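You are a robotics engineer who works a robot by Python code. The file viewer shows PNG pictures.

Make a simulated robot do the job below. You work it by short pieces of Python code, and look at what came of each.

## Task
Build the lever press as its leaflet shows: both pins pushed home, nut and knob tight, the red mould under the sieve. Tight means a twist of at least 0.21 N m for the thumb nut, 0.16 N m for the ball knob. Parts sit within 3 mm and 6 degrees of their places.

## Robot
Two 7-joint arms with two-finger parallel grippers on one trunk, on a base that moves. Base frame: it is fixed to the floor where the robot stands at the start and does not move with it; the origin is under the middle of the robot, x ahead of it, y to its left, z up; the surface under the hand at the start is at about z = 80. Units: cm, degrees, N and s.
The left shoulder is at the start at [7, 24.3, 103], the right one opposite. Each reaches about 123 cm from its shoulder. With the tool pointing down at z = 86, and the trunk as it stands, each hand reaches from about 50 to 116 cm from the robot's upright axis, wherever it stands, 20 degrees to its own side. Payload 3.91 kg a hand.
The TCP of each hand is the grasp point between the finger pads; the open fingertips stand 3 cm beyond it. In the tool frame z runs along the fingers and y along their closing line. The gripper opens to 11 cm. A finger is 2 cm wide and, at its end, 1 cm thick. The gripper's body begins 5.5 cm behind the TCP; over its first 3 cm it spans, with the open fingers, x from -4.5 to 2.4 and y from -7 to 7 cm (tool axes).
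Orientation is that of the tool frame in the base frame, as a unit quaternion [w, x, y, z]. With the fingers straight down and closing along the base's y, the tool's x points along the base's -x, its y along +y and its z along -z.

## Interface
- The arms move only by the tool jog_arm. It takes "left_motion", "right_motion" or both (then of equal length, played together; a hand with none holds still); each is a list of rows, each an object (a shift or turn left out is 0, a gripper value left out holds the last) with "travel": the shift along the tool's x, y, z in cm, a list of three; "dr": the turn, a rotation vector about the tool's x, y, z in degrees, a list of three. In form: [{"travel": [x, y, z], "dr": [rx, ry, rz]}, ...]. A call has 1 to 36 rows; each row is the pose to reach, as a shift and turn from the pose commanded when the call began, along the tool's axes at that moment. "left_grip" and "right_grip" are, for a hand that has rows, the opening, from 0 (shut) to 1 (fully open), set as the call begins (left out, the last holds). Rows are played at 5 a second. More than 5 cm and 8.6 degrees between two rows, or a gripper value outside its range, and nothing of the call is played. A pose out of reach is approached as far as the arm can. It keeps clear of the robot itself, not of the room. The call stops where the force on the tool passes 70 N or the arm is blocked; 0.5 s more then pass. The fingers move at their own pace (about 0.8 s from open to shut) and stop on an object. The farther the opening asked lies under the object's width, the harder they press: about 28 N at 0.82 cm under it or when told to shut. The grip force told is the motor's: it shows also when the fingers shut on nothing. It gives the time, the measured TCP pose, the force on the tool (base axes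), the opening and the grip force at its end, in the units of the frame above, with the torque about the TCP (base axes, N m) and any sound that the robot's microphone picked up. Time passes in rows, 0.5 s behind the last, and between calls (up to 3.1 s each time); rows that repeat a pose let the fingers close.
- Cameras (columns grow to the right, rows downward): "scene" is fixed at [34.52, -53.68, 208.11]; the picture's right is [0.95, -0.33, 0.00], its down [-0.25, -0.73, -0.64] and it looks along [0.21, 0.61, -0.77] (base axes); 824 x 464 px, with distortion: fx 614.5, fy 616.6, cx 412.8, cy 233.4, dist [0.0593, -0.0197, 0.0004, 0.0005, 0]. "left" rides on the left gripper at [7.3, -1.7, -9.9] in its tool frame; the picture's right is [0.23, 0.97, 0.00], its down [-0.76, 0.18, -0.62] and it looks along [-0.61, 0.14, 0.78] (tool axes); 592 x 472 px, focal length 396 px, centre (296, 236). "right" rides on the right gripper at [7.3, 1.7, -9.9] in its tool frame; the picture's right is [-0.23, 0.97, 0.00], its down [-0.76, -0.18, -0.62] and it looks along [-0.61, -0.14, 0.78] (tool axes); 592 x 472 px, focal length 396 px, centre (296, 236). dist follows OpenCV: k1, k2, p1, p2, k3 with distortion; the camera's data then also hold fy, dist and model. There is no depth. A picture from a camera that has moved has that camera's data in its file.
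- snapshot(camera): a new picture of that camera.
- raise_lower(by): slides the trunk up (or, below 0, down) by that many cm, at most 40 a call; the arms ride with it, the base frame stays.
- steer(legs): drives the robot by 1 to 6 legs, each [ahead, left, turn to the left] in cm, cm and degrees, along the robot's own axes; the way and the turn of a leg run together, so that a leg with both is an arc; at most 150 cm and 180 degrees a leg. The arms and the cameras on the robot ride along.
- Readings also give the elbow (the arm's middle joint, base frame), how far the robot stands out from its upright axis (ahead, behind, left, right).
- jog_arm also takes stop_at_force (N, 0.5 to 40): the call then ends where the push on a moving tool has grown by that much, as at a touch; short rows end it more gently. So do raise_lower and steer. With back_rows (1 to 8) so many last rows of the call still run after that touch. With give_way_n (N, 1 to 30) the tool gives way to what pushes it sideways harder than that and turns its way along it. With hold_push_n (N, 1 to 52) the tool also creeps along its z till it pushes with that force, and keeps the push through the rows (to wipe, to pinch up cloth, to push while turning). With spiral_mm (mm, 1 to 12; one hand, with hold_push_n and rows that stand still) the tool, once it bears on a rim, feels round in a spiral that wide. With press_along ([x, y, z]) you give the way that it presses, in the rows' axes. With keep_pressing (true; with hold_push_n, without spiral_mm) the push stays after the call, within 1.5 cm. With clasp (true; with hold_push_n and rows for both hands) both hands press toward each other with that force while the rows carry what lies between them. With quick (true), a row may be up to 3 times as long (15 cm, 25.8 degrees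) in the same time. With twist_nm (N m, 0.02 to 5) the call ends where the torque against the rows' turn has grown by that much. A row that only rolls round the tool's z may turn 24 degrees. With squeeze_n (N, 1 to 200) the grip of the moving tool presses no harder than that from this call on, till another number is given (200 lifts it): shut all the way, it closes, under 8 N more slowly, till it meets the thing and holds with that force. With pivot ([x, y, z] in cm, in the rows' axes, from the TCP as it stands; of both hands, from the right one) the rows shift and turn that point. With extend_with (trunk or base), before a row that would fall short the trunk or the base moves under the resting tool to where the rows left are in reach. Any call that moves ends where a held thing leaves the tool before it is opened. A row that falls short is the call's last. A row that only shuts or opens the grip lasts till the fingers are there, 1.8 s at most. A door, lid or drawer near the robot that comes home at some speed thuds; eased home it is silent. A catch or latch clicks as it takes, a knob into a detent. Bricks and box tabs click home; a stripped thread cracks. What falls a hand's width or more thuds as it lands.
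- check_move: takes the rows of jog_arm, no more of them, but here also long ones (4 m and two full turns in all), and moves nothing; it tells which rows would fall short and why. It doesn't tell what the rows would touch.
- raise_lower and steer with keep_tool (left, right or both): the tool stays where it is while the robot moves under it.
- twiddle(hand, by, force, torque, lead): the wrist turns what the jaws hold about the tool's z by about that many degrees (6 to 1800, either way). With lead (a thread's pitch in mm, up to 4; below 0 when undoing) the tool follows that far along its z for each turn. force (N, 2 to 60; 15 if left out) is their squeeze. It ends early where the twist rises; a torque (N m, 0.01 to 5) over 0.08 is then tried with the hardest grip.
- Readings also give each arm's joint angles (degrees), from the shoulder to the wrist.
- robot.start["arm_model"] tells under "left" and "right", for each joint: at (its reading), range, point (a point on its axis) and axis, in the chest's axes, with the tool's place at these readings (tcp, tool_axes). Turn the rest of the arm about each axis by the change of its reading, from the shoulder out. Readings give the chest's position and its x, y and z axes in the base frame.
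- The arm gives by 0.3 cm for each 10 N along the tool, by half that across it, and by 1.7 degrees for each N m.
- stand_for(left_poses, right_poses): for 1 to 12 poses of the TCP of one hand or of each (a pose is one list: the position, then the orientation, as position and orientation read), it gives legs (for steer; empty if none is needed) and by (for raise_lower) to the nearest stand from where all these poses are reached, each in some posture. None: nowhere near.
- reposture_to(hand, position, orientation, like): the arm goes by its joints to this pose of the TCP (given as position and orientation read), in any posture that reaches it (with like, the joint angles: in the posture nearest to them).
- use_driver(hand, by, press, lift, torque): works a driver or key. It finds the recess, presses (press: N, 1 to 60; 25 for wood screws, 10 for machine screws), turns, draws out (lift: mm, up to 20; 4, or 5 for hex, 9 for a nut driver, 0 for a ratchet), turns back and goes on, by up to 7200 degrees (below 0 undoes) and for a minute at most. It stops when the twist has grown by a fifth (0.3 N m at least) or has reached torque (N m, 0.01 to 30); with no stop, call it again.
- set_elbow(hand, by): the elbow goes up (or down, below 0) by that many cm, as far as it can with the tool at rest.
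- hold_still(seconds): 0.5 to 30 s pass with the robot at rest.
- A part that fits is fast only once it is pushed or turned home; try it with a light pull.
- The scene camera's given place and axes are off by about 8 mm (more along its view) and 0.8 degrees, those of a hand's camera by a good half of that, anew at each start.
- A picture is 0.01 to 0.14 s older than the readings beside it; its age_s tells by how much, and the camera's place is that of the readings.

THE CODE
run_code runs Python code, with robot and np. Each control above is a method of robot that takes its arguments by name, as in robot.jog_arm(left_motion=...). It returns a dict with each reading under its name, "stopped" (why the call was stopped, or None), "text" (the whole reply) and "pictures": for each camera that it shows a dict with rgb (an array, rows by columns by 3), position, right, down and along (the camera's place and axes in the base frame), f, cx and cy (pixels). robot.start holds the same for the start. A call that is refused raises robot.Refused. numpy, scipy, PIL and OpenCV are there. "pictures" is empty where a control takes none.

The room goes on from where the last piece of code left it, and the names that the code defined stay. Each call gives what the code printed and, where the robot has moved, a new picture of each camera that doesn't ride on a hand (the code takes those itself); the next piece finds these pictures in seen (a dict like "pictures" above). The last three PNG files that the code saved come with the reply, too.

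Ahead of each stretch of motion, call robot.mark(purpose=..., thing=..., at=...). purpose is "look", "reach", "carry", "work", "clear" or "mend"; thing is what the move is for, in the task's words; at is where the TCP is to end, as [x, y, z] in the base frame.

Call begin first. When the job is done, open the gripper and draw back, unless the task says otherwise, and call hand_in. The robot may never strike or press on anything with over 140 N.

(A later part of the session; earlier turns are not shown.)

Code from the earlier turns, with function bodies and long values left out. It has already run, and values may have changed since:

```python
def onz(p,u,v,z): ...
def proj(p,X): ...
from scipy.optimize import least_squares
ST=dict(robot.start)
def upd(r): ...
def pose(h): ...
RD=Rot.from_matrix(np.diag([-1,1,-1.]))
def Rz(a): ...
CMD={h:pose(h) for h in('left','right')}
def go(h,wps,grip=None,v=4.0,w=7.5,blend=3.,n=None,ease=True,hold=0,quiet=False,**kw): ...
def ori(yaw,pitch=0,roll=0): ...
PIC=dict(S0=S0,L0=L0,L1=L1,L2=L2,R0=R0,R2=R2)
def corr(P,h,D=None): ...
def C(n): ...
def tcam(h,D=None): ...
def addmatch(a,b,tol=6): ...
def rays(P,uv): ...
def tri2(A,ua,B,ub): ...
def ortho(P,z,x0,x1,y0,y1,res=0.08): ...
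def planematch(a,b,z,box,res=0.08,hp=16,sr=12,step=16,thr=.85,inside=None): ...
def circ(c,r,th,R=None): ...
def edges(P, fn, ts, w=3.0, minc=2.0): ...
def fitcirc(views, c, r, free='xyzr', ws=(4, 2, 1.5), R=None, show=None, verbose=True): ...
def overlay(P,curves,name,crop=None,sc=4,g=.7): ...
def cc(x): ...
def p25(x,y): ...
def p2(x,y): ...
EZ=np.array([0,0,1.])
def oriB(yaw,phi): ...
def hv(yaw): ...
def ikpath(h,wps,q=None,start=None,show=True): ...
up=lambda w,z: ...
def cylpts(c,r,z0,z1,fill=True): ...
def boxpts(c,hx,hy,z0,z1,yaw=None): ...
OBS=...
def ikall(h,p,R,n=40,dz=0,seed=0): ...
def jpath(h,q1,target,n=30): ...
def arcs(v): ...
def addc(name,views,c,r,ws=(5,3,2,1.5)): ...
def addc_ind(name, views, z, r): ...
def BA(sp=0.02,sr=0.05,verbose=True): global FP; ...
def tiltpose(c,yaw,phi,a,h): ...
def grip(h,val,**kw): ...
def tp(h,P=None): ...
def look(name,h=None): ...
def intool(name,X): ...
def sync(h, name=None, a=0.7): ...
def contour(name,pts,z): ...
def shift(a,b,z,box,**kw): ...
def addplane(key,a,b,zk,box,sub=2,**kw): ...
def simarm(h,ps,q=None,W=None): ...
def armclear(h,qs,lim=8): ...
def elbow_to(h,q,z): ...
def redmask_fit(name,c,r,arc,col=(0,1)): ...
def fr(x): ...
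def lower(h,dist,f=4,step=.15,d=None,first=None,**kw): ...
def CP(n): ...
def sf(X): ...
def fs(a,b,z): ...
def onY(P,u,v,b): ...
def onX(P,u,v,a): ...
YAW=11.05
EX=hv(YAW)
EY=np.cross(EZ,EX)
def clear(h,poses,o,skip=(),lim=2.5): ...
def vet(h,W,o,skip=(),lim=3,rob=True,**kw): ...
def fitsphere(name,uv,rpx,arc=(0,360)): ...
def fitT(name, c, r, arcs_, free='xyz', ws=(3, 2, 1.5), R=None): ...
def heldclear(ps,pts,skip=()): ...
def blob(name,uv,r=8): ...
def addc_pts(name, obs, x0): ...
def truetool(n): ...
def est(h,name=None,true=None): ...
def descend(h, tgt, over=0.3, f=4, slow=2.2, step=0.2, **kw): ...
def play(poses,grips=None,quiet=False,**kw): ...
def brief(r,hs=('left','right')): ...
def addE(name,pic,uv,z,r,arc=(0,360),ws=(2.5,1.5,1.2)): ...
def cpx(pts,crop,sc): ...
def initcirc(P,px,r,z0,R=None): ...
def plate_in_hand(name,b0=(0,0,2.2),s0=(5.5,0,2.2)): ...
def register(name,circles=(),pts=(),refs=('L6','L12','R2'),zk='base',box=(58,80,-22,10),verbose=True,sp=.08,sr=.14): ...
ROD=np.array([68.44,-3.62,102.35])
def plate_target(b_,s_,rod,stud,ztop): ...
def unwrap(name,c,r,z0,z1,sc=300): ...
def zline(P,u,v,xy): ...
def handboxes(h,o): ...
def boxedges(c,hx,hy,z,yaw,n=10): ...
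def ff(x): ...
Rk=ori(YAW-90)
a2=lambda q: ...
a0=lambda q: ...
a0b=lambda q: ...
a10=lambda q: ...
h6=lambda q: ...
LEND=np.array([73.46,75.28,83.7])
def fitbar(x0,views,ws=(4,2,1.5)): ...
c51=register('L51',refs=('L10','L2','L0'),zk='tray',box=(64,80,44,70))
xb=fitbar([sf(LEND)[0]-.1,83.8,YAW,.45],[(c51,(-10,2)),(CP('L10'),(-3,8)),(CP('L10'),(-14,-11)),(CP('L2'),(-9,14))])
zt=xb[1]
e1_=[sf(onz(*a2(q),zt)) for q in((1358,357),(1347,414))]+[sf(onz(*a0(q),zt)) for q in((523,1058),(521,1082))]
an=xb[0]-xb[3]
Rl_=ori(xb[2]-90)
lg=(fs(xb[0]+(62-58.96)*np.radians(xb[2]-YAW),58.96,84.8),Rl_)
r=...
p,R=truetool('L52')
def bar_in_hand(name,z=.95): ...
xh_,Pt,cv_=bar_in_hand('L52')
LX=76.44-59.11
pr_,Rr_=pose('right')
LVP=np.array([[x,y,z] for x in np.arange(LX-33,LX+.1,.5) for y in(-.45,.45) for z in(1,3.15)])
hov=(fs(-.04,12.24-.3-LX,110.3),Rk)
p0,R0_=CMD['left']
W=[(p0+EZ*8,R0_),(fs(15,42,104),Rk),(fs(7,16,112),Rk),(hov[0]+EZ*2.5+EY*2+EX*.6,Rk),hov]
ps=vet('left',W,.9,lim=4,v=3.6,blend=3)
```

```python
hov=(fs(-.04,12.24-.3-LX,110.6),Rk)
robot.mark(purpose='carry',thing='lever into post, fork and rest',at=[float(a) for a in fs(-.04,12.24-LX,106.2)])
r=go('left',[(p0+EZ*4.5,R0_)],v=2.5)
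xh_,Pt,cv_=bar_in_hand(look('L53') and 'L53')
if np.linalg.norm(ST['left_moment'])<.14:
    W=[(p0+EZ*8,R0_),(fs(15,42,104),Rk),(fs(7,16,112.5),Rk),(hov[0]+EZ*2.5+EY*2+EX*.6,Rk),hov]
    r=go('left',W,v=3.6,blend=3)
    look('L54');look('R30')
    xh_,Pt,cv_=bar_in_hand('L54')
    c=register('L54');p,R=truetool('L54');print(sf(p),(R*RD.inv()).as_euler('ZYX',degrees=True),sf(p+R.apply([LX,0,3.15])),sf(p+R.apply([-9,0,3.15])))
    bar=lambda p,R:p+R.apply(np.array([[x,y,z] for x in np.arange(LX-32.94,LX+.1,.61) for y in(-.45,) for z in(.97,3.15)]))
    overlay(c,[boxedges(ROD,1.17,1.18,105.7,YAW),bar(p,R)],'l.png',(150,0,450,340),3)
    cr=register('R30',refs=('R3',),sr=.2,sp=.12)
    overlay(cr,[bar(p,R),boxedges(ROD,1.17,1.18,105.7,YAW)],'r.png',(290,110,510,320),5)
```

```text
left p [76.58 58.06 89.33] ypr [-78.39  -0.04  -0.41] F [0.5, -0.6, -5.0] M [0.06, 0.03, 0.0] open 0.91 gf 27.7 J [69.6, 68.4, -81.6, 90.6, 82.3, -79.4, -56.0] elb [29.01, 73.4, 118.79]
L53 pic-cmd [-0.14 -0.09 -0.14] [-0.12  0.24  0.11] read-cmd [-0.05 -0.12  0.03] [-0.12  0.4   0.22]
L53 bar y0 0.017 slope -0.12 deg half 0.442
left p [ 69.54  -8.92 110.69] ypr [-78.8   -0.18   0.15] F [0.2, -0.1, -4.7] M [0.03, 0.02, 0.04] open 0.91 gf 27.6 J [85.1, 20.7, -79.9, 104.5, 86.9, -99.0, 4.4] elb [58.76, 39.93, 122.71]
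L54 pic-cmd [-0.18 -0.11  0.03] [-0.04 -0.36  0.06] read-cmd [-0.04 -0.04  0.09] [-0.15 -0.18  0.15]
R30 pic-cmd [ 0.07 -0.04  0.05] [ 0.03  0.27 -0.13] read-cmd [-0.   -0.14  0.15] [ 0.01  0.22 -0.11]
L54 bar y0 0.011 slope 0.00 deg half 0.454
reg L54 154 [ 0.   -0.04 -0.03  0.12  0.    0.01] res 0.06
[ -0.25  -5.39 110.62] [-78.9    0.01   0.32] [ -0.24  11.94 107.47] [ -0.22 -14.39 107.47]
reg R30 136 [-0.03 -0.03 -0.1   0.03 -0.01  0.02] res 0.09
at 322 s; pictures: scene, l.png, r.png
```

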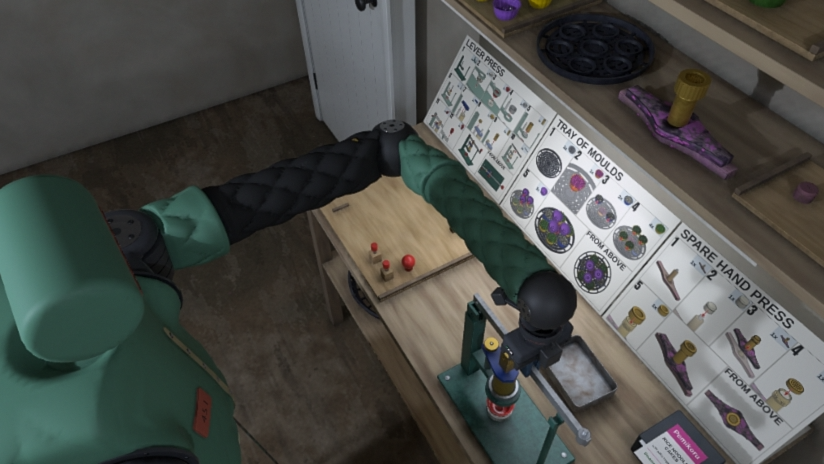

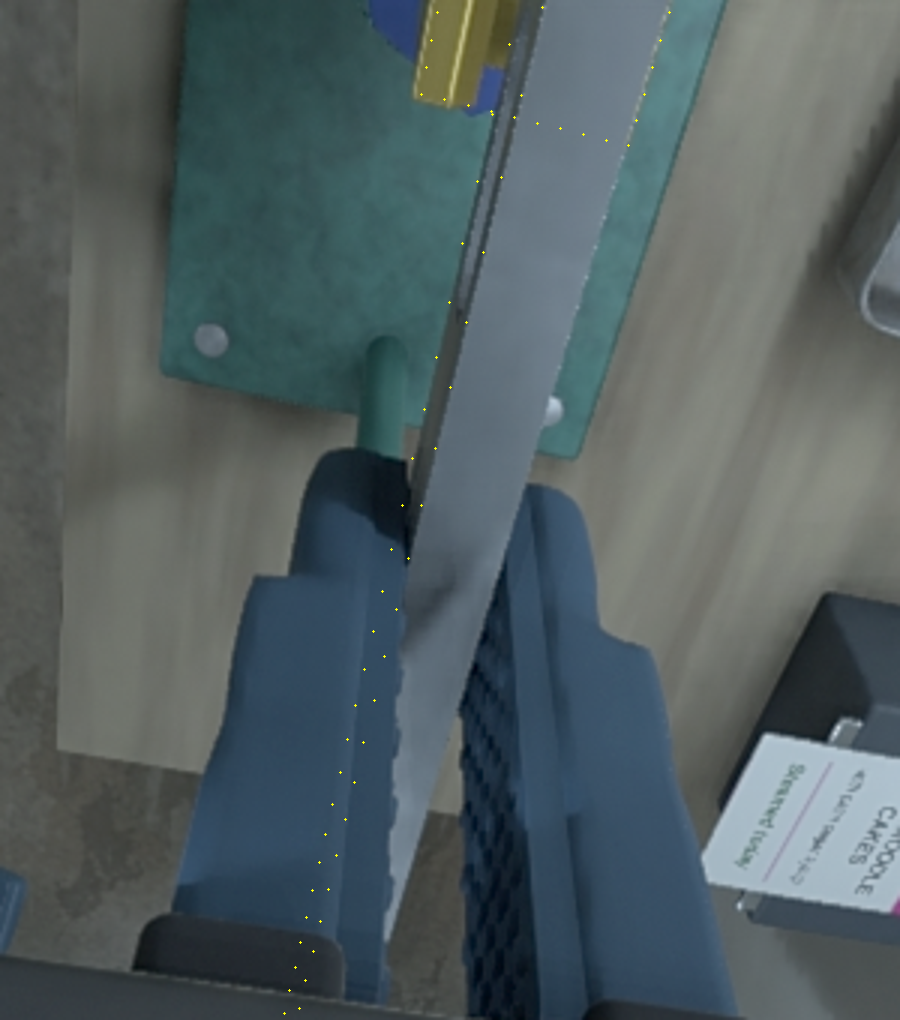

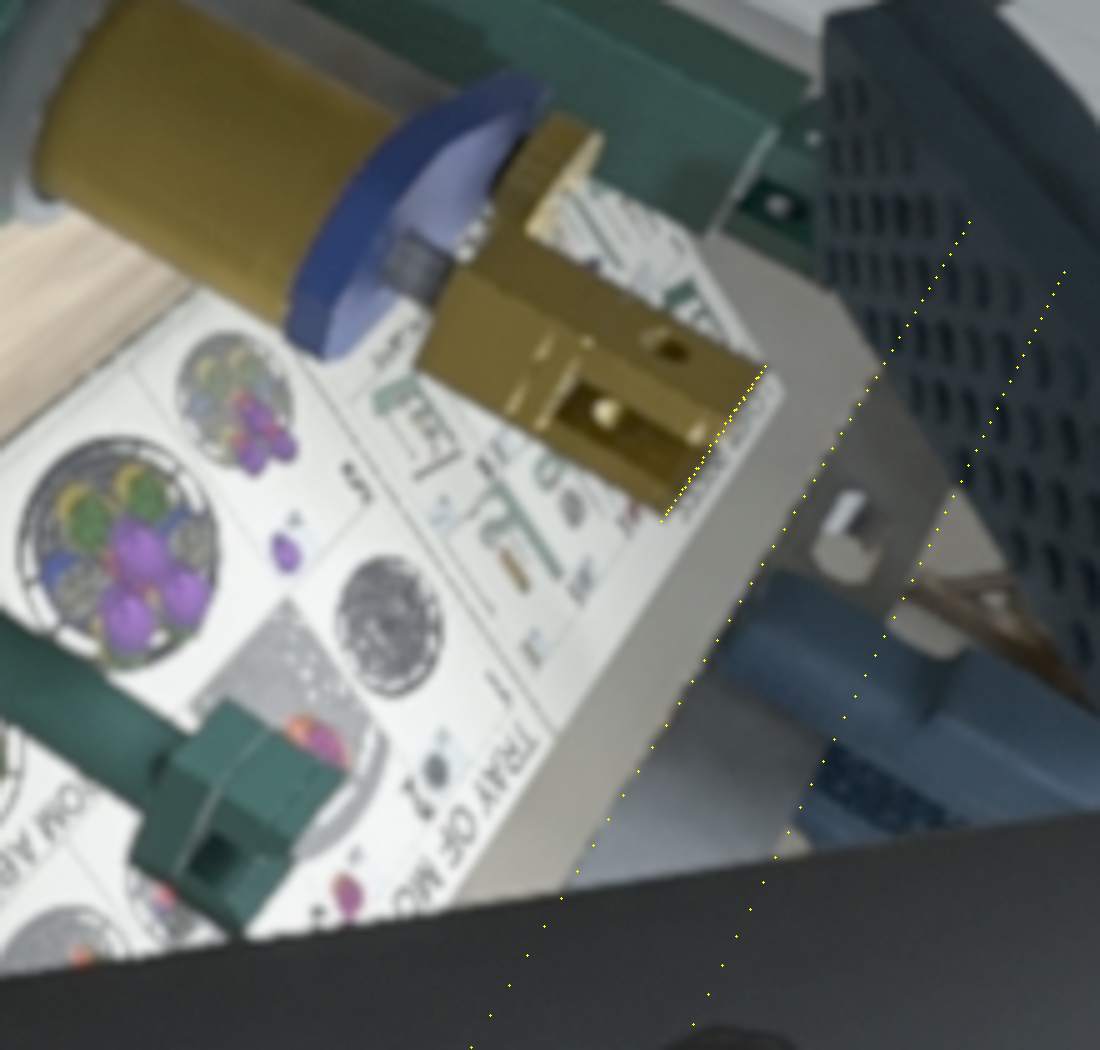

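```python
import inspect
from PIL import Image
look('L55'); look('R31')
s=robot.snapshot(camera='scene')
Image.fromarray(s['pictures']['scene']['rgb']).resize((1648,928),Image.LANCZOS).save('scene_now.png')
print(pose('left'), sf(pose('left')[0]))
print(OBS)
import dis
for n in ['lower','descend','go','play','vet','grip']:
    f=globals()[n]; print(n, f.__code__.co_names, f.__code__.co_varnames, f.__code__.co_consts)
```

```text
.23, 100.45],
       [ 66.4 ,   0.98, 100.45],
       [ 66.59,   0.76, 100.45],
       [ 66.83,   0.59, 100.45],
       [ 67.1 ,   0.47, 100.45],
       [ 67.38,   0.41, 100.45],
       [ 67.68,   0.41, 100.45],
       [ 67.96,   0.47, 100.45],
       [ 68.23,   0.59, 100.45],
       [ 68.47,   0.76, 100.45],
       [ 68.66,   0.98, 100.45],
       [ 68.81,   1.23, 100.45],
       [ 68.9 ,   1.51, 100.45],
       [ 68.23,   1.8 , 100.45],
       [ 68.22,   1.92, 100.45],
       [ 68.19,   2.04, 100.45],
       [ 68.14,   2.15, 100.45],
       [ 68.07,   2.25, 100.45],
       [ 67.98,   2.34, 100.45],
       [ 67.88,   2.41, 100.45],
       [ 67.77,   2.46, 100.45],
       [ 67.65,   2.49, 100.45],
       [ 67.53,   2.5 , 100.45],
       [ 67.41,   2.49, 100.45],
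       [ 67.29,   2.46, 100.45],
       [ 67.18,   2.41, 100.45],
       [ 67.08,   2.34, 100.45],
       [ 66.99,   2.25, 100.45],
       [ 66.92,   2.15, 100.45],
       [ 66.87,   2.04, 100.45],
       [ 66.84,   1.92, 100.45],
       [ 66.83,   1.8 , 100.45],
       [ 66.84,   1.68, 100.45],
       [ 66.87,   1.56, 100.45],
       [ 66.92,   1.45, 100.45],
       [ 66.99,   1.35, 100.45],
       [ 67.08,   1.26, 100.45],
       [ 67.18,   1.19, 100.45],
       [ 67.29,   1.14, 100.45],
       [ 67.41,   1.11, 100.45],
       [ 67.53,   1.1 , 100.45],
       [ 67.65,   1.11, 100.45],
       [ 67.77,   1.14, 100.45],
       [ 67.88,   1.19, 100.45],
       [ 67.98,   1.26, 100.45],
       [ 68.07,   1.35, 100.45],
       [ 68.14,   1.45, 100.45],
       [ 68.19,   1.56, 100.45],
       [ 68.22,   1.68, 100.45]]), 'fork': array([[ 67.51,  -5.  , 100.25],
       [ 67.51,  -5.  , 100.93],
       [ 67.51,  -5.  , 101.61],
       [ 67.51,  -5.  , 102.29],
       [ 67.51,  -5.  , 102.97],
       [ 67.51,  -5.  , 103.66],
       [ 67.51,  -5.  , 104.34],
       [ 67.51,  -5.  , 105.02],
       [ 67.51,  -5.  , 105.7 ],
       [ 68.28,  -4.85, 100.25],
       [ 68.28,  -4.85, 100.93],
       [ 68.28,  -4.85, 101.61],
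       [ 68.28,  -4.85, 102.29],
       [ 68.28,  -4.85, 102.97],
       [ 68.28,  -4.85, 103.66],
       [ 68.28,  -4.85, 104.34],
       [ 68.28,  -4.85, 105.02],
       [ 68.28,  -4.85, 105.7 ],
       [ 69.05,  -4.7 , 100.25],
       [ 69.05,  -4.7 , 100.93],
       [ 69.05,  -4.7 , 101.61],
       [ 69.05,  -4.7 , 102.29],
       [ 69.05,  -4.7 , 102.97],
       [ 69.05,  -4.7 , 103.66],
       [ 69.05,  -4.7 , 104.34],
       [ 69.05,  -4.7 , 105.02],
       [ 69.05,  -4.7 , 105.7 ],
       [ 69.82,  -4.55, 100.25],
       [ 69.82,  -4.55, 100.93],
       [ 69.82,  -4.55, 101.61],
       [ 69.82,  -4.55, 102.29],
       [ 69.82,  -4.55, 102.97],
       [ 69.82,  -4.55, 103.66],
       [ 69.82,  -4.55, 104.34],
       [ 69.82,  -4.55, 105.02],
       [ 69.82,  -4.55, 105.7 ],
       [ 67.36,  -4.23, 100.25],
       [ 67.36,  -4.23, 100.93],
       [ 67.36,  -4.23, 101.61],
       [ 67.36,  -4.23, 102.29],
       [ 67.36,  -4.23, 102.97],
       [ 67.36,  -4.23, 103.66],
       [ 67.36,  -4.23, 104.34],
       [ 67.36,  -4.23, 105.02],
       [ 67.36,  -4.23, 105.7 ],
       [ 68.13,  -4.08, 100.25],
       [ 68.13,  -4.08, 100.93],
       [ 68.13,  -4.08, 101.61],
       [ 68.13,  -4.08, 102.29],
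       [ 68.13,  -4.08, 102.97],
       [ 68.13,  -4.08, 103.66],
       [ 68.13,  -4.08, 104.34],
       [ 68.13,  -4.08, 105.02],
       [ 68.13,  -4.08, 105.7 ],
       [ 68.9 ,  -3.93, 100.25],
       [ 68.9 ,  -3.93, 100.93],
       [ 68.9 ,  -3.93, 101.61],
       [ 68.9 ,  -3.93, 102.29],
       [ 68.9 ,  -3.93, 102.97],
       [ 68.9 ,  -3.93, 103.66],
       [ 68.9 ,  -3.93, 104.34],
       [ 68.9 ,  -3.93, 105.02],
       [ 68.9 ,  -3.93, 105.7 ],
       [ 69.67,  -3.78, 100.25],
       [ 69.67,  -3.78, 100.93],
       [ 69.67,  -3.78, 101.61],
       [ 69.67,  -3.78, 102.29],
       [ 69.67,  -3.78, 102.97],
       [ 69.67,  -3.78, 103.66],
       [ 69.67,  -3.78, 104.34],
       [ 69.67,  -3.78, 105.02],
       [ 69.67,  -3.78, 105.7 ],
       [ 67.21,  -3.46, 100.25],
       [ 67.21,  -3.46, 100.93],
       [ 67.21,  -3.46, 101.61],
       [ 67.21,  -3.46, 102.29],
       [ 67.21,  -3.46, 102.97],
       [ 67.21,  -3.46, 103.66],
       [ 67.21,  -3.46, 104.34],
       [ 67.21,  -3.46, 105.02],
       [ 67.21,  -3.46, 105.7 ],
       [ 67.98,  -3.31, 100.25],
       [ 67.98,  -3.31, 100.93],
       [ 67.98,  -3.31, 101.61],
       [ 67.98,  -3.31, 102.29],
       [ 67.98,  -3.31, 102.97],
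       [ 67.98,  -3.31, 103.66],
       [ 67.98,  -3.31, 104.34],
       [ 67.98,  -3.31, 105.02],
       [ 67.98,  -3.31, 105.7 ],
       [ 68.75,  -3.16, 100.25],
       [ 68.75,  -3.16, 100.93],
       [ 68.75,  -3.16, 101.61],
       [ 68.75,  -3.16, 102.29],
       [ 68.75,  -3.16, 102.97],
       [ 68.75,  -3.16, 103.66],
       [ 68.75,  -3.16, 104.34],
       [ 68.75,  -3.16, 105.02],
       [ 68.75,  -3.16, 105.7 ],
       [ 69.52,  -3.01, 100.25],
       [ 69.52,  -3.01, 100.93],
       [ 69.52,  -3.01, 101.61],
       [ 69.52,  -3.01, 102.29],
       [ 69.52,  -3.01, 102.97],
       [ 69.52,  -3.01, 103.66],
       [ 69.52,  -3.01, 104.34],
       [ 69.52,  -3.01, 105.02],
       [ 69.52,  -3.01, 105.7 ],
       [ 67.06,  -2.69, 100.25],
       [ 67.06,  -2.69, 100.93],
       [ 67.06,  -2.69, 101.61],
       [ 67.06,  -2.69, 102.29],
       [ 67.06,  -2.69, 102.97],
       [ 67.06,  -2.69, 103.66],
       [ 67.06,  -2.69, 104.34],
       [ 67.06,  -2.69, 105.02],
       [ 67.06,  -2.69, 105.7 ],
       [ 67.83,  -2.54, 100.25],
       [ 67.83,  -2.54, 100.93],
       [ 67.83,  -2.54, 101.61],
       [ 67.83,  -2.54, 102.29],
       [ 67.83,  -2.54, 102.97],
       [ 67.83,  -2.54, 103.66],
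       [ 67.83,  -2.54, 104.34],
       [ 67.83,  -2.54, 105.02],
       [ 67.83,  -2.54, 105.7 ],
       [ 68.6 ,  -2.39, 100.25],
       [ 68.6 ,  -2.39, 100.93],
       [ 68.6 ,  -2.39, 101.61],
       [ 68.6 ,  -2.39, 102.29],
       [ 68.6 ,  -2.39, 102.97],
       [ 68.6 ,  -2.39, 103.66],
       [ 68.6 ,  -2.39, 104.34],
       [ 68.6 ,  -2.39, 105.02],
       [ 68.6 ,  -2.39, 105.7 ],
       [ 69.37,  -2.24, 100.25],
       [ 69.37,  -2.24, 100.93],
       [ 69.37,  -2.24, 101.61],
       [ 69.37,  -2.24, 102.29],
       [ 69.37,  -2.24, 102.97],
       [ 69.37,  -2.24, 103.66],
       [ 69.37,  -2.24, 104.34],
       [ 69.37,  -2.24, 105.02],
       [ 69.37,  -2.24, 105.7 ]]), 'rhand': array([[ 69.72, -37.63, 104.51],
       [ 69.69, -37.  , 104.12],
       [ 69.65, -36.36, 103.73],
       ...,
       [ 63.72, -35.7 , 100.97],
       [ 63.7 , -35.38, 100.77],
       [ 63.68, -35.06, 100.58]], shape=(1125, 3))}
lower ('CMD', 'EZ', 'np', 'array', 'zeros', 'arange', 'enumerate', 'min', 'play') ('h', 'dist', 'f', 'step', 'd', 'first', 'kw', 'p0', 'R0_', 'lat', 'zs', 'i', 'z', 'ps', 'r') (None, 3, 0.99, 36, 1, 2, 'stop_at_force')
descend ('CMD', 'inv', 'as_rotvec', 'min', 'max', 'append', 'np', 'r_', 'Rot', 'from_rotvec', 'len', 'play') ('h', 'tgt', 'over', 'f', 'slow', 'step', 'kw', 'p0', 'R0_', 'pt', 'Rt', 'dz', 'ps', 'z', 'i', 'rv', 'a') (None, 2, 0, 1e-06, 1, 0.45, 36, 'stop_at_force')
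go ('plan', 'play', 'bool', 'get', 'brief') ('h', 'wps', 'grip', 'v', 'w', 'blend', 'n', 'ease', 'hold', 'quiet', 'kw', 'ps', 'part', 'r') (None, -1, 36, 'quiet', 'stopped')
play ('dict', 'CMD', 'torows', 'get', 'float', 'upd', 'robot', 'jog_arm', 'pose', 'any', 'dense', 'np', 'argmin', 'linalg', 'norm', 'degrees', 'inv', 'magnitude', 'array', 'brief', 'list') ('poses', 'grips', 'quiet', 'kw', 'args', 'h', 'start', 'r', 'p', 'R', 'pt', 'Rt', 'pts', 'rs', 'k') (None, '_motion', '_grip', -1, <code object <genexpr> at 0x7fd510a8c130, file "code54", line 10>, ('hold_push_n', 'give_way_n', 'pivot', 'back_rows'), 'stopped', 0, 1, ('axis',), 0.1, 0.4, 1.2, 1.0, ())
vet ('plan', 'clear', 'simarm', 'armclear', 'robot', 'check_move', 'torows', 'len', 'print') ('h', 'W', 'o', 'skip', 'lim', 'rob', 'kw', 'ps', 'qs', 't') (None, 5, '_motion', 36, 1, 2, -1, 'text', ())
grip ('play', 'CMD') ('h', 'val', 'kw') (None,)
at 322 s; pictures: scene_now.png
```

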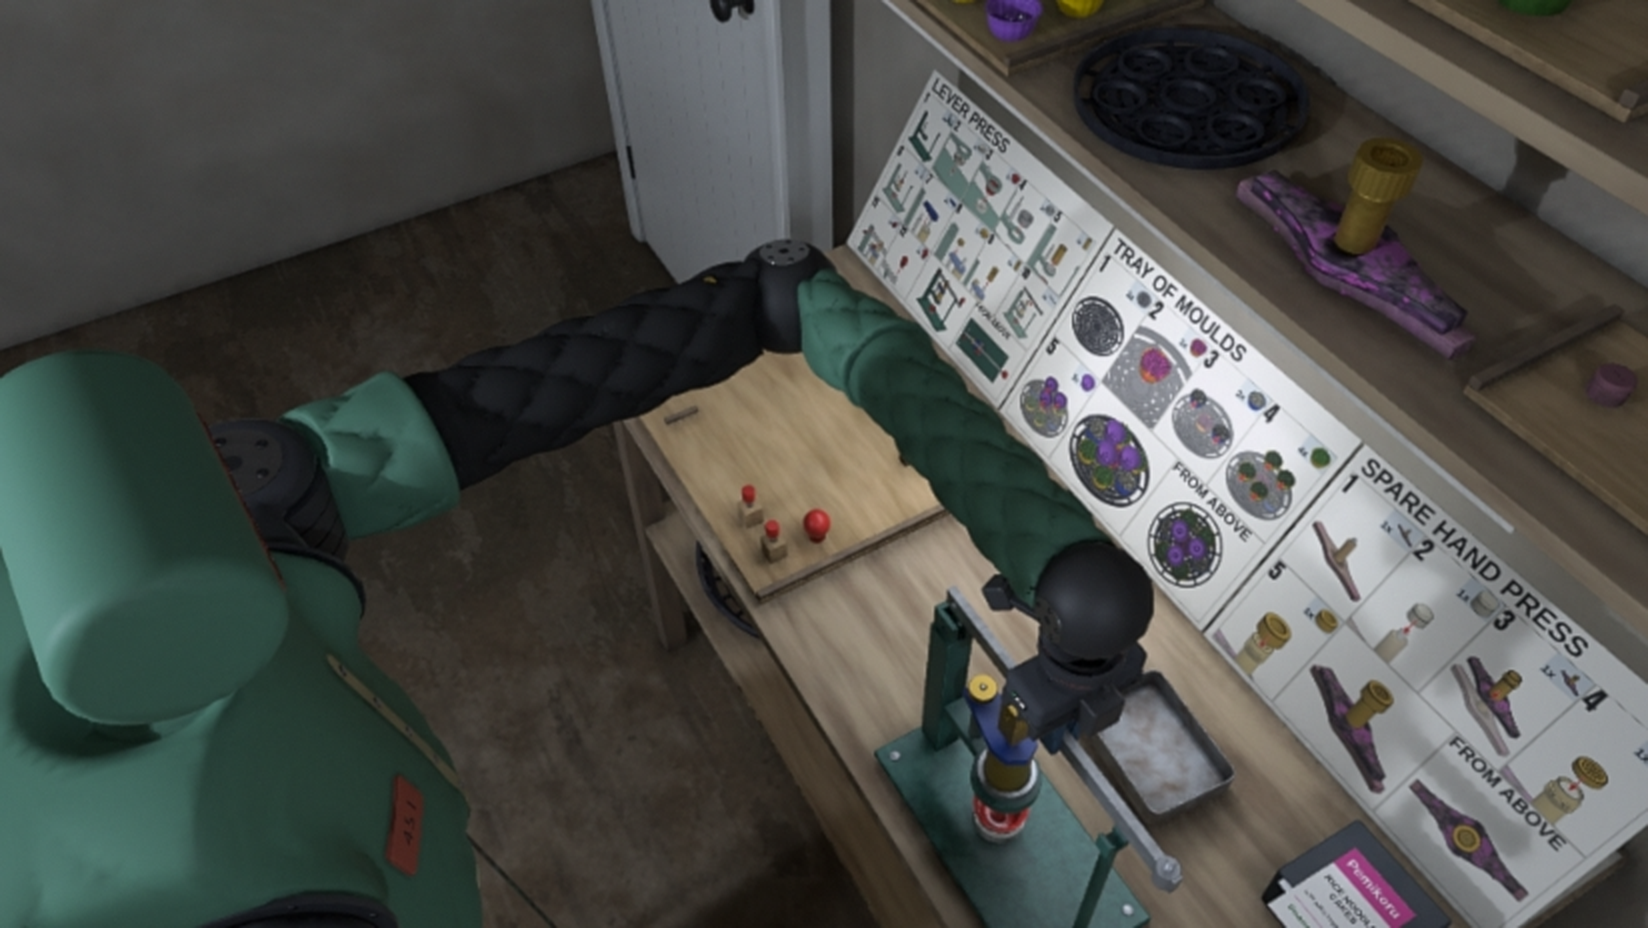

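```python
for n in ['L55','R31']:
    Image.fromarray(PIC[n]['rgb']).resize((1184,944),Image.LANCZOS).save(n+'_v.png')
print(pose('left')[0], sf(pose('left')[0]), sf(CMD['left'][0]))
print(PIC['L55'].keys())
```

```text
[ 69.54  -8.92 110.69] [ -0.09  -5.42 110.69] [ -0.04  -5.39 110.6 ]
dict_keys(['position', 'right', 'down', 'along', 'f', 'cx', 'cy', 'age_s', 'rgb'])
at 322 s; pictures: L55_v.png, R31_v.png
```

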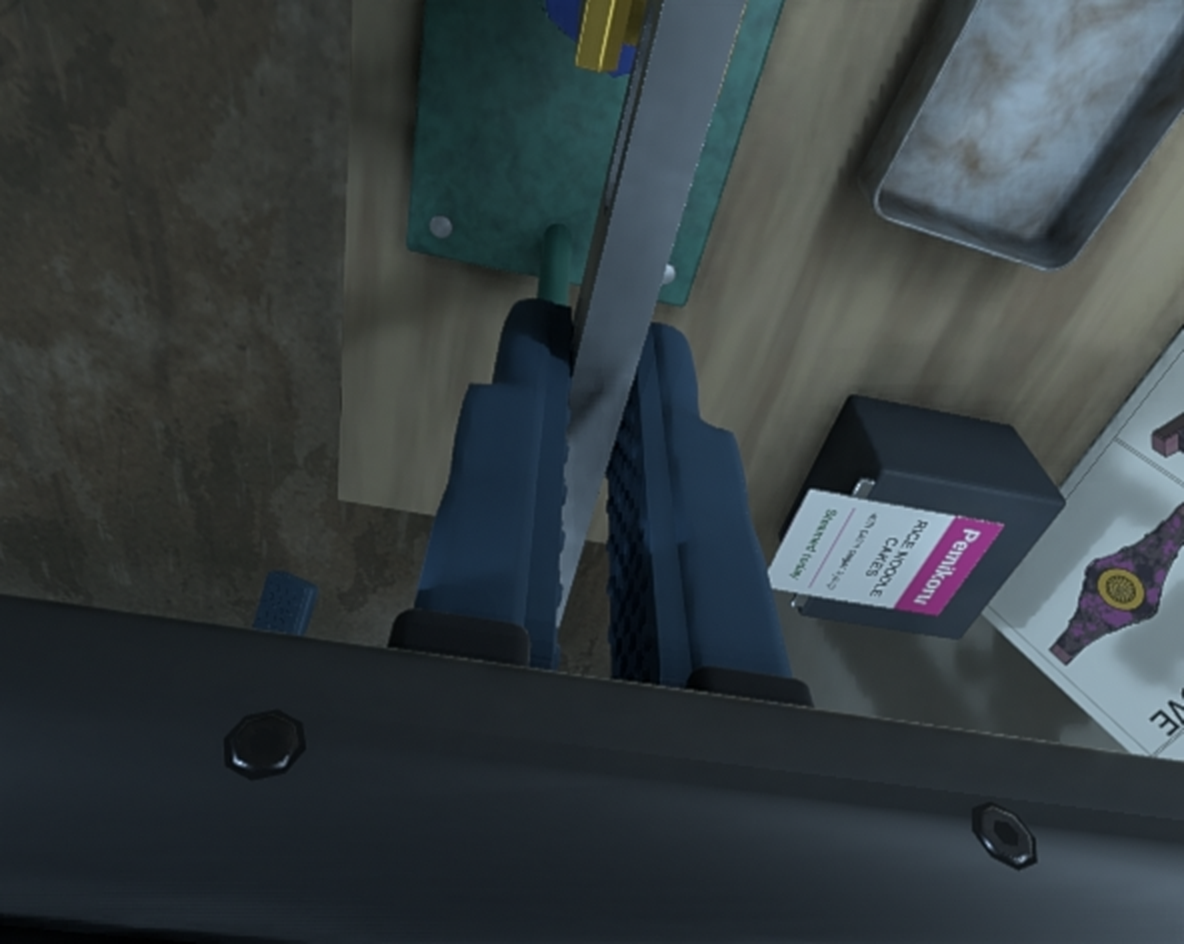

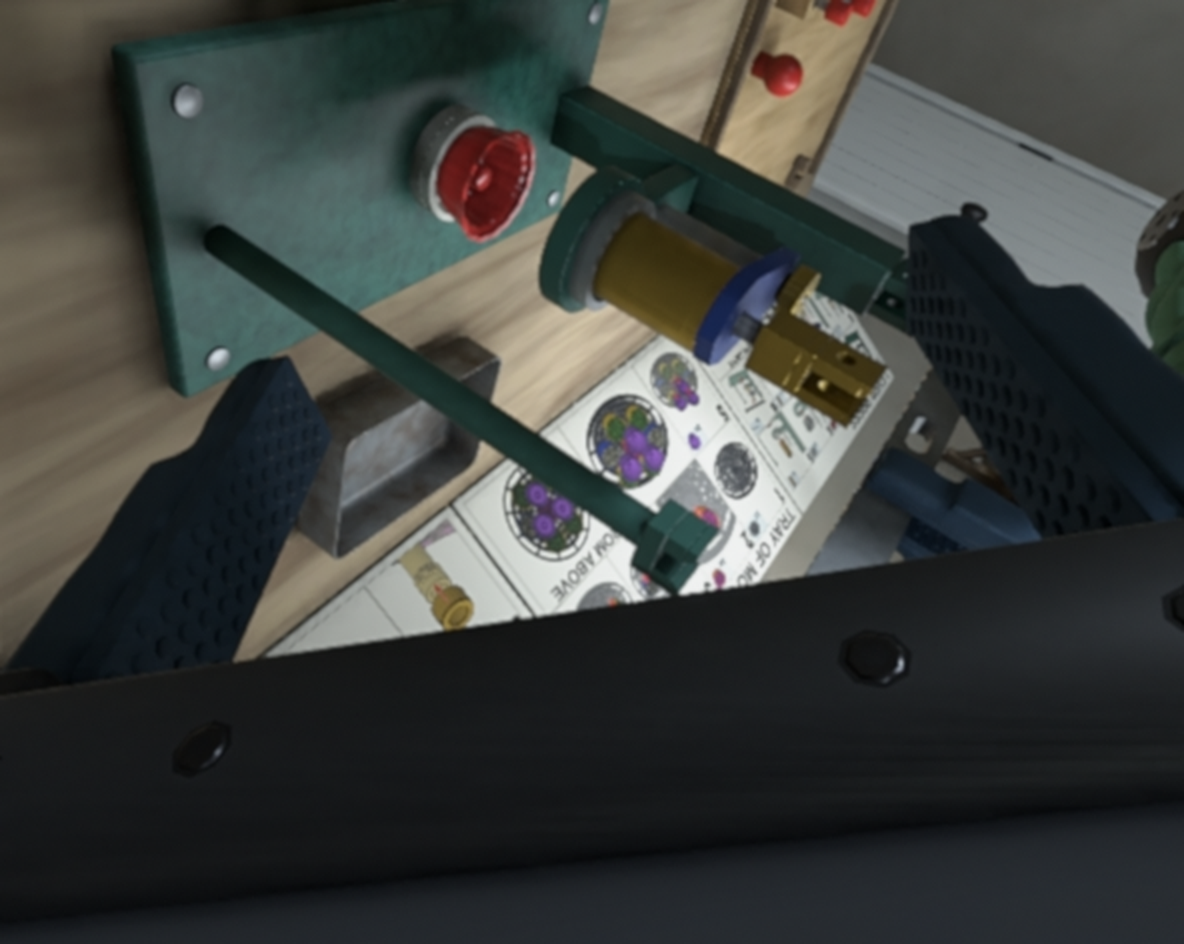

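```python
tgt=fs(0.13,-5.39,106.3)
robot.mark(purpose='carry',thing='lever',at=[float(x) for x in tgt])
p0,R0_=CMD['left']
zs=[110.35,110.0,109.7,109.45,109.25,109.05,108.85,108.65,108.45,108.25,108.0,107.7,107.4,107.1,106.8,106.55,106.3]
ps=[(fs(-0.04+0.17*min(1,(i+1)/3),-5.39,z),R0_) for i,z in enumerate(zs)]
r=play({'left':ps},stop_at_force=4)
print(r['text'][:900])
print(sf(pose('left')[0]), sf(CMD['left'][0]))
look('L56'); look('R32')
for n in ['L56','R32']:
    Image.fromarray(PIC[n]['rgb']).resize((1184,944),Image.LANCZOS).save(n+'_v.png')
```

```text
STOPPED: stopped in row 17 (left hand): the force on the tool changed by as much as was asked; the commanded pose now lies on the row's line, as far along as the tool got
left p [ 69.56  -8.88 106.55] ypr [-78.8   -0.18   0.15] F [1.9, 1.0, -6.2] M [0.02, -0.03, -0.01] open 0.91 gf 27.9 J [82.6, 20.9, -81.5, 104.6, 84.0, -97.1, 4.0] elb [58.48, 40.25, 120.2]
time_s: 326.3
left_position: [69.56, -8.88, 106.55]
left_orientation: [0.002, 0.635, 0.773, 0.0]
left_ft_force: [1.9, 1.0, -6.2]
left_moment: [0.02, -0.03, -0.01]
left_opening: 0.91
left_finger_force: 27.9
left_joint angles: [82.6, 20.9, -81.5, 104.6, 84.0, -97.1, 4.0]
left_elbow: [58.48, 40.25, 120.2]
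right_position: [61.76, -29.06, 103.08]
right_orientation: [0.121, -0.256, 0.834, 0.474]
right_ft_force: [0.3, 0.0, 0.1]
right_moment: [0.01, 0.0, -0.02]
right_opening: 10.99
right_finger_force: 0.0
right_joint angles: [15.4, 32.7, 3.7, 118.4, -81.2, 100.8, -170.9]
right_elbow: [22.65, -53.64, 83.69]
left joints allow a turn about the tool's z of: [170.0, -170.0]
trunk travel left (down, up): [-70.8, 23.2]
robot x, y, heading: [0.07, -0.07, 0.0]
stands out: [75.5, 27.0, 47.4, 62.7]
chest position: [1.25, -0.38, 126.14]
chest axes: [[1.0, 0.0001, -0.0097], [0.0, 1.0, 0.0023], [0.0097, -0.00
[ -0.06  -5.39 106.55] [  0.13  -5.39 106.55]
L56 pic-cmd [-0.37  0.06 -0.02] [-0.08 -0.39 -0.04] read-cmd [-0.19 -0.03  0.  ] [-0.15 -0.18  0.15]
R32 pic-cmd [ 0.09 -0.03  0.04] [ 0.04  0.27 -0.12] read-cmd [ 0.01 -0.15  0.14] [ 0.01  0.22 -0.11]
at 326 s; pictures: scene, L56_v.png, R32_v.png
```

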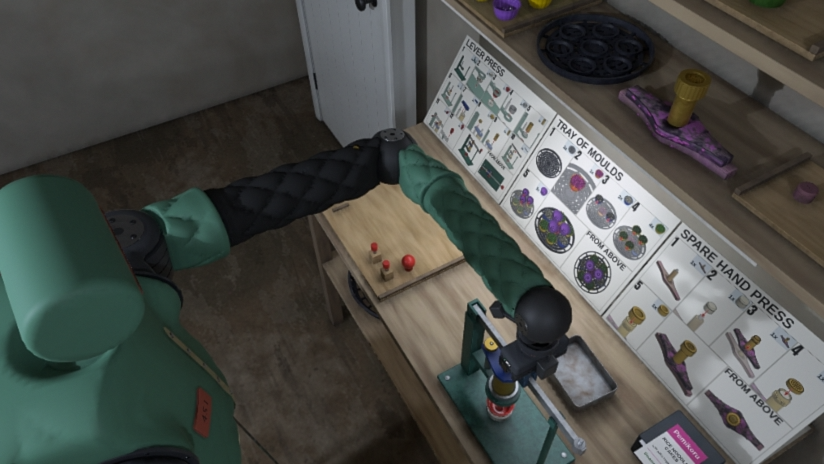

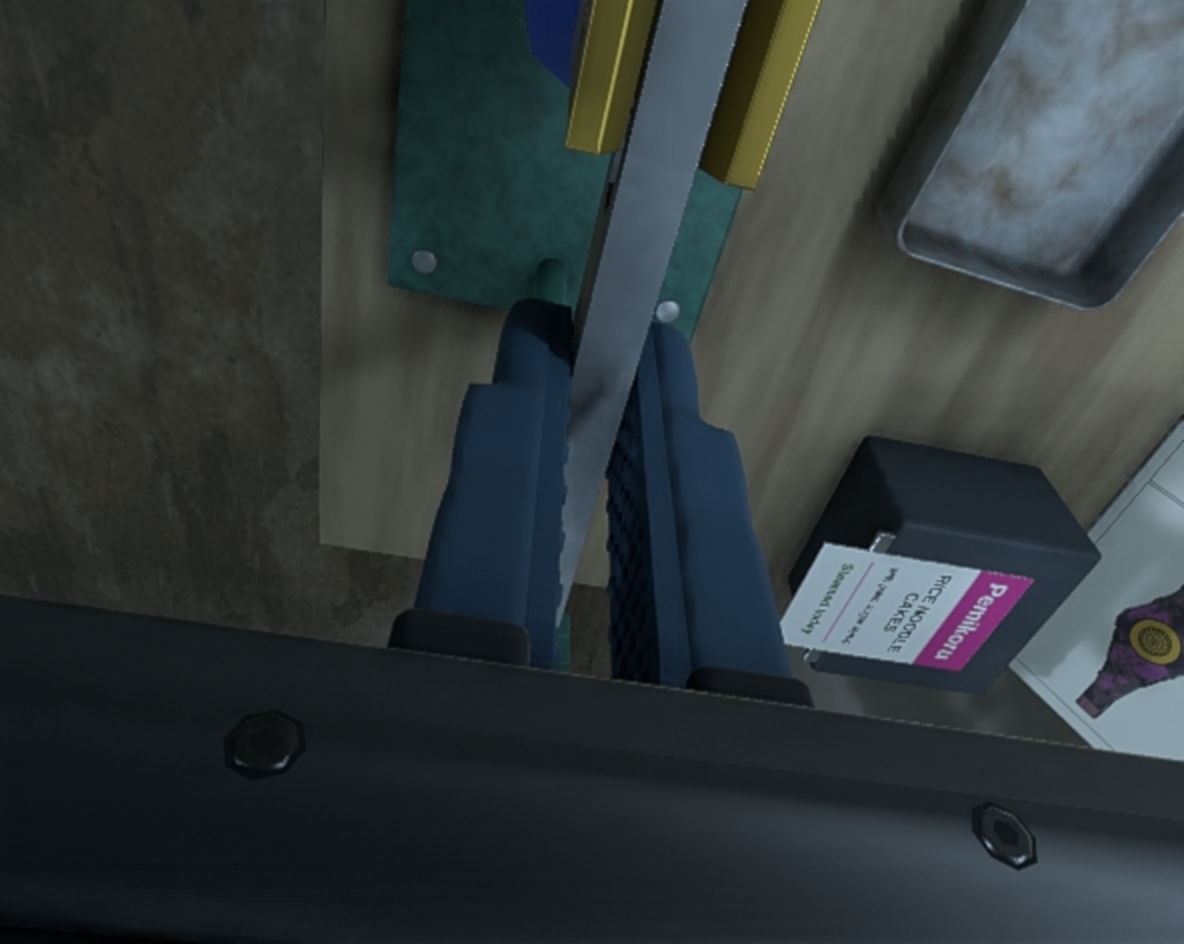

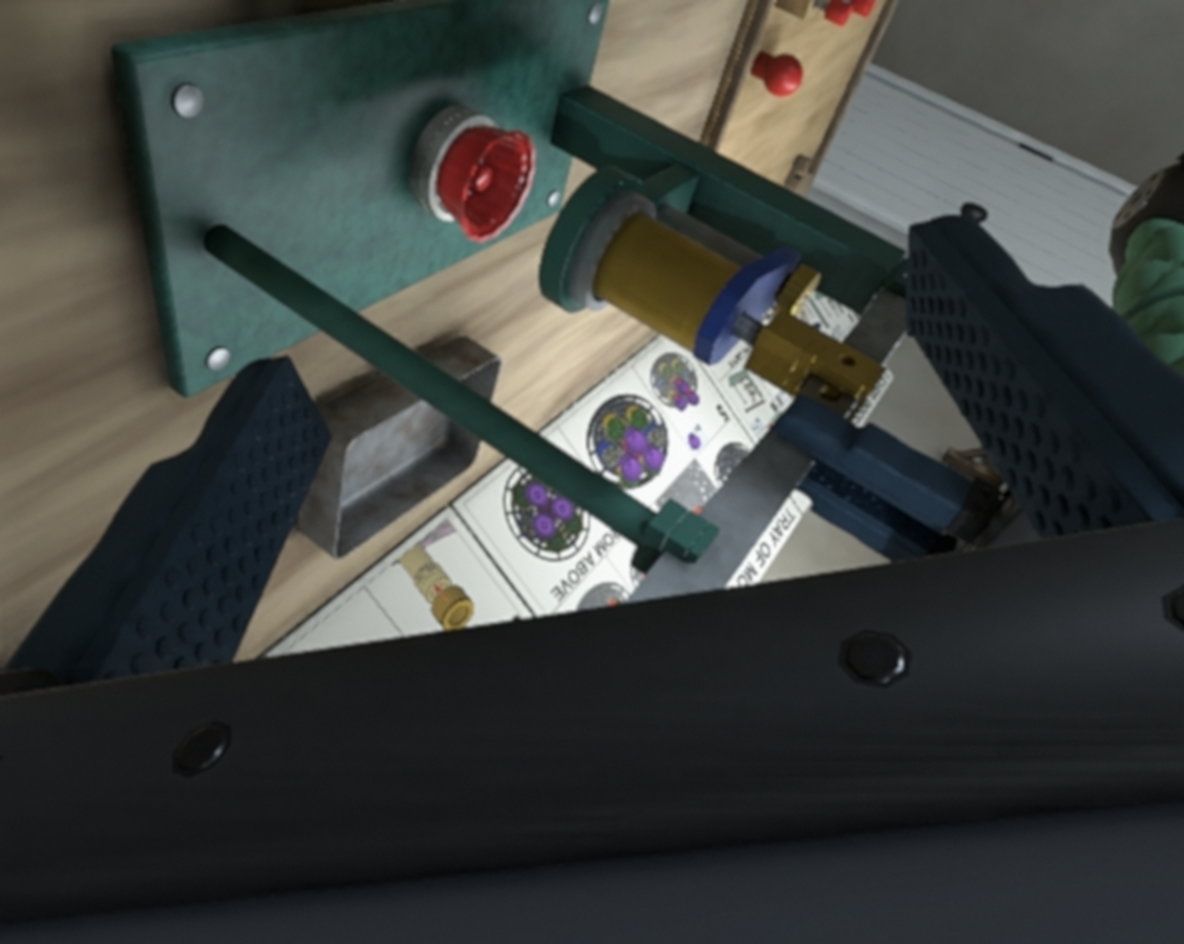

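```python
r=upd(robot.hold_still(seconds=0.5)); brief(r,['left'])
F=np.array(r['left_ft_force']); print('F stand',F@EX,F@EY,F[2])
register('L56'); 
p,R=truetool('L56'); print(sf(p), R.as_euler('zyx',degrees=True))
im=Image.fromarray(PIC['R32']['rgb']).crop((370,110,480,230)).resize((1100,1200),Image.BICUBIC)
a=np.array(im).astype(float)/255; Image.fromarray((a**0.6*255).astype('uint8')).save('r32c.png')
s=robot.snapshot(camera='scene')
Image.fromarray(s['pictures']['scene']['rgb']).crop((450,280,610,464)).resize((960,1104),Image.BICUBIC).save('sc_c.png')
```

```text
left p [ 69.56  -8.88 106.55] ypr [-78.8   -0.19   0.31] F [1.9, 1.7, -5.2] M [0.06, -0.04, 0.02] open 0.91 gf 27.7 J [82.6, 20.9, -81.5, 104.6, 84.0, -97.1, 4.0] elb [58.48, 40.25, 120.2]
F stand 2.190606006805882 1.3043179531640234 -5.2
reg L56 141 [ 0.05  0.01  0.    0.01  0.11 -0.03] res 0.08
[ -0.15  -5.25 106.53] [-101.1     0.45  179.96]
at 327 s; pictures: scene, r32c.png, sc_c.png
```

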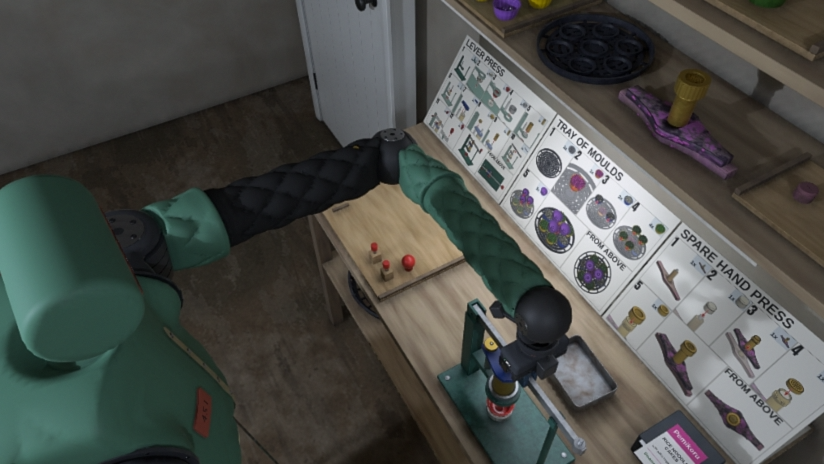

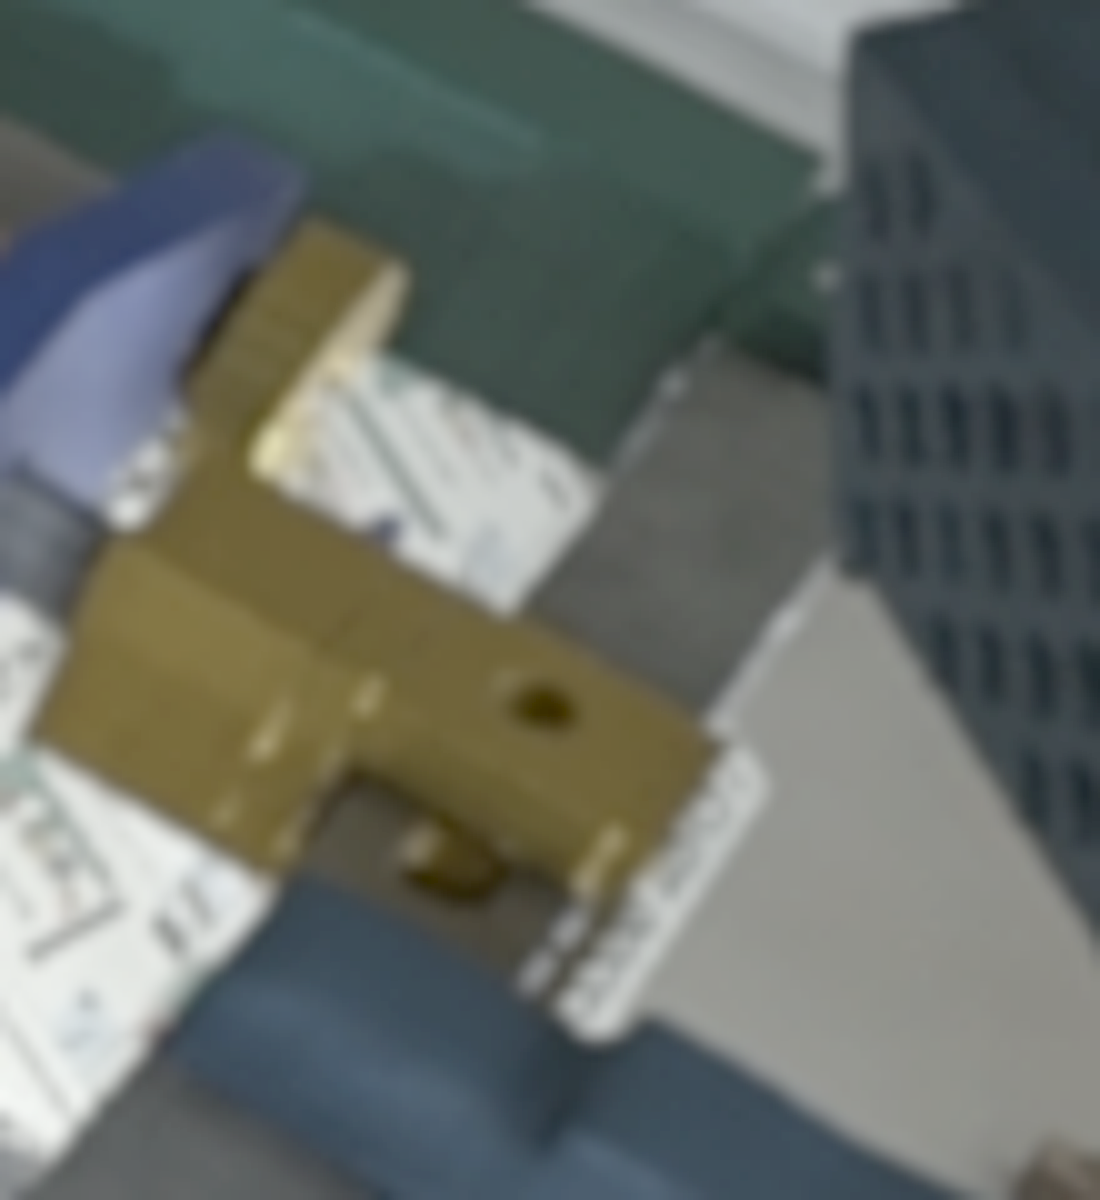

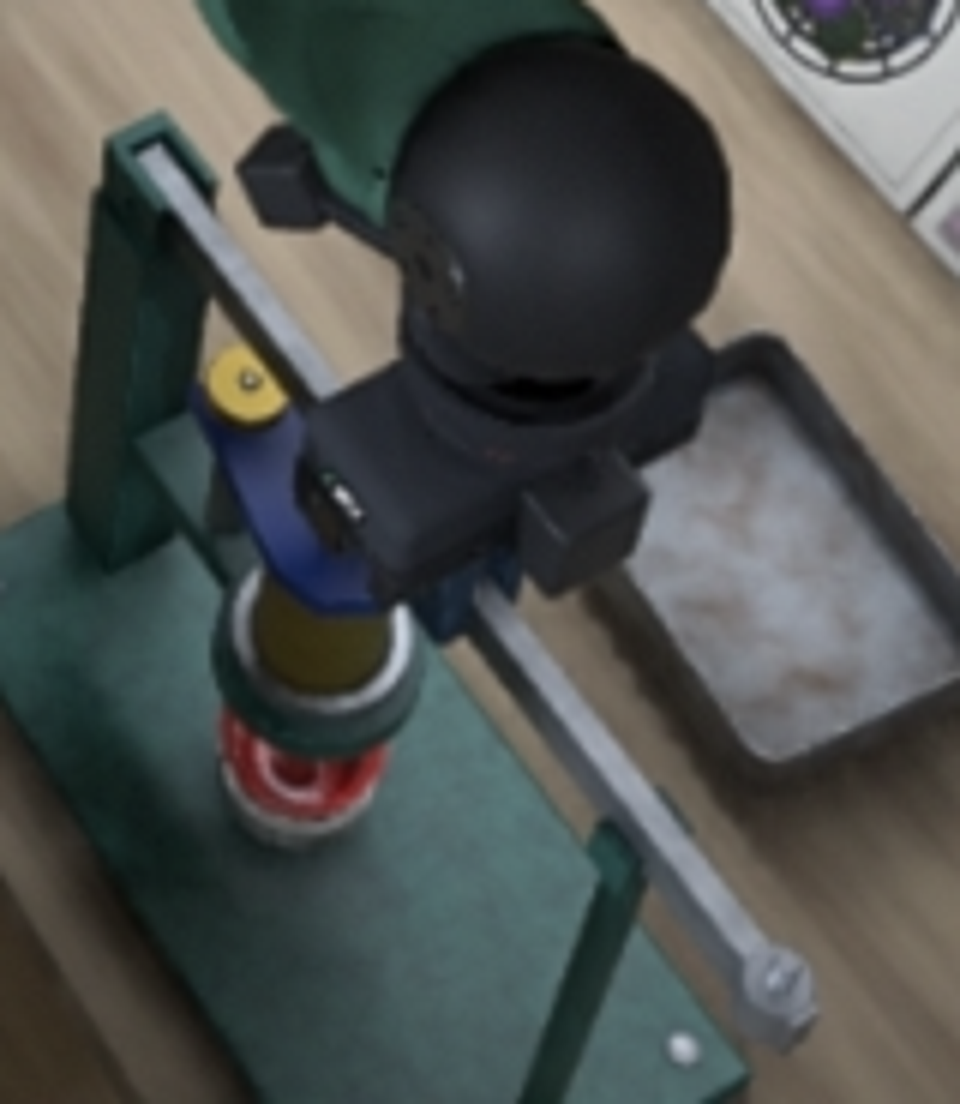

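```python
register('R32',refs=('R3',),sr=.2,sp=.12)
P=CP('R32') if False else C('R32')
print(type(P), P.keys() if isinstance(P,dict) else '')
def line(a,b,n=20): return np.linspace(a,b,n)
def circX(a,b,z,r,n=30):
    t=np.linspace(0,2*np.pi,n); return np.array([fs(a,b+r*np.cos(x),z+r*np.sin(x)) for x in t])
curves=[line(fs(-0.6,11,103.38),fs(-0.6,-18,103.38)),line(fs(-0.6,11,105.58),fs(-0.6,-18,105.58)),
 circX(-1.33,0,104.2,0.43), line(fs(-1.33,-1.18,102.95),fs(1.03,-1.18,102.95)), line(fs(-1.33,-1.18,105.7),fs(-1.33,1.18,105.7)),
 line(fs(-1.2,9.72,103),fs(1.2,9.72,103)), line(fs(-1.2,9.72,103),fs(-1.2,12.9,103)),circX(-1.2,11,104.2,0.43)]
overlay(P,curves,'ov1.png',crop=(380,110,470,230),sc=10,g=0.6)
overlay(P,curves,'ov2.png',crop=(300,220,400,310),sc=10,g=0.6)
```

```text
reg R32 139 [-0.03 -0.04 -0.12  0.01 -0.01  0.03] res 0.1
<class 'dict'> dict_keys(['position', 'right', 'down', 'along', 'f', 'cx', 'cy', 'age_s', 'rgb'])
at 327 s; pictures: ov1.png, ov2.png
```

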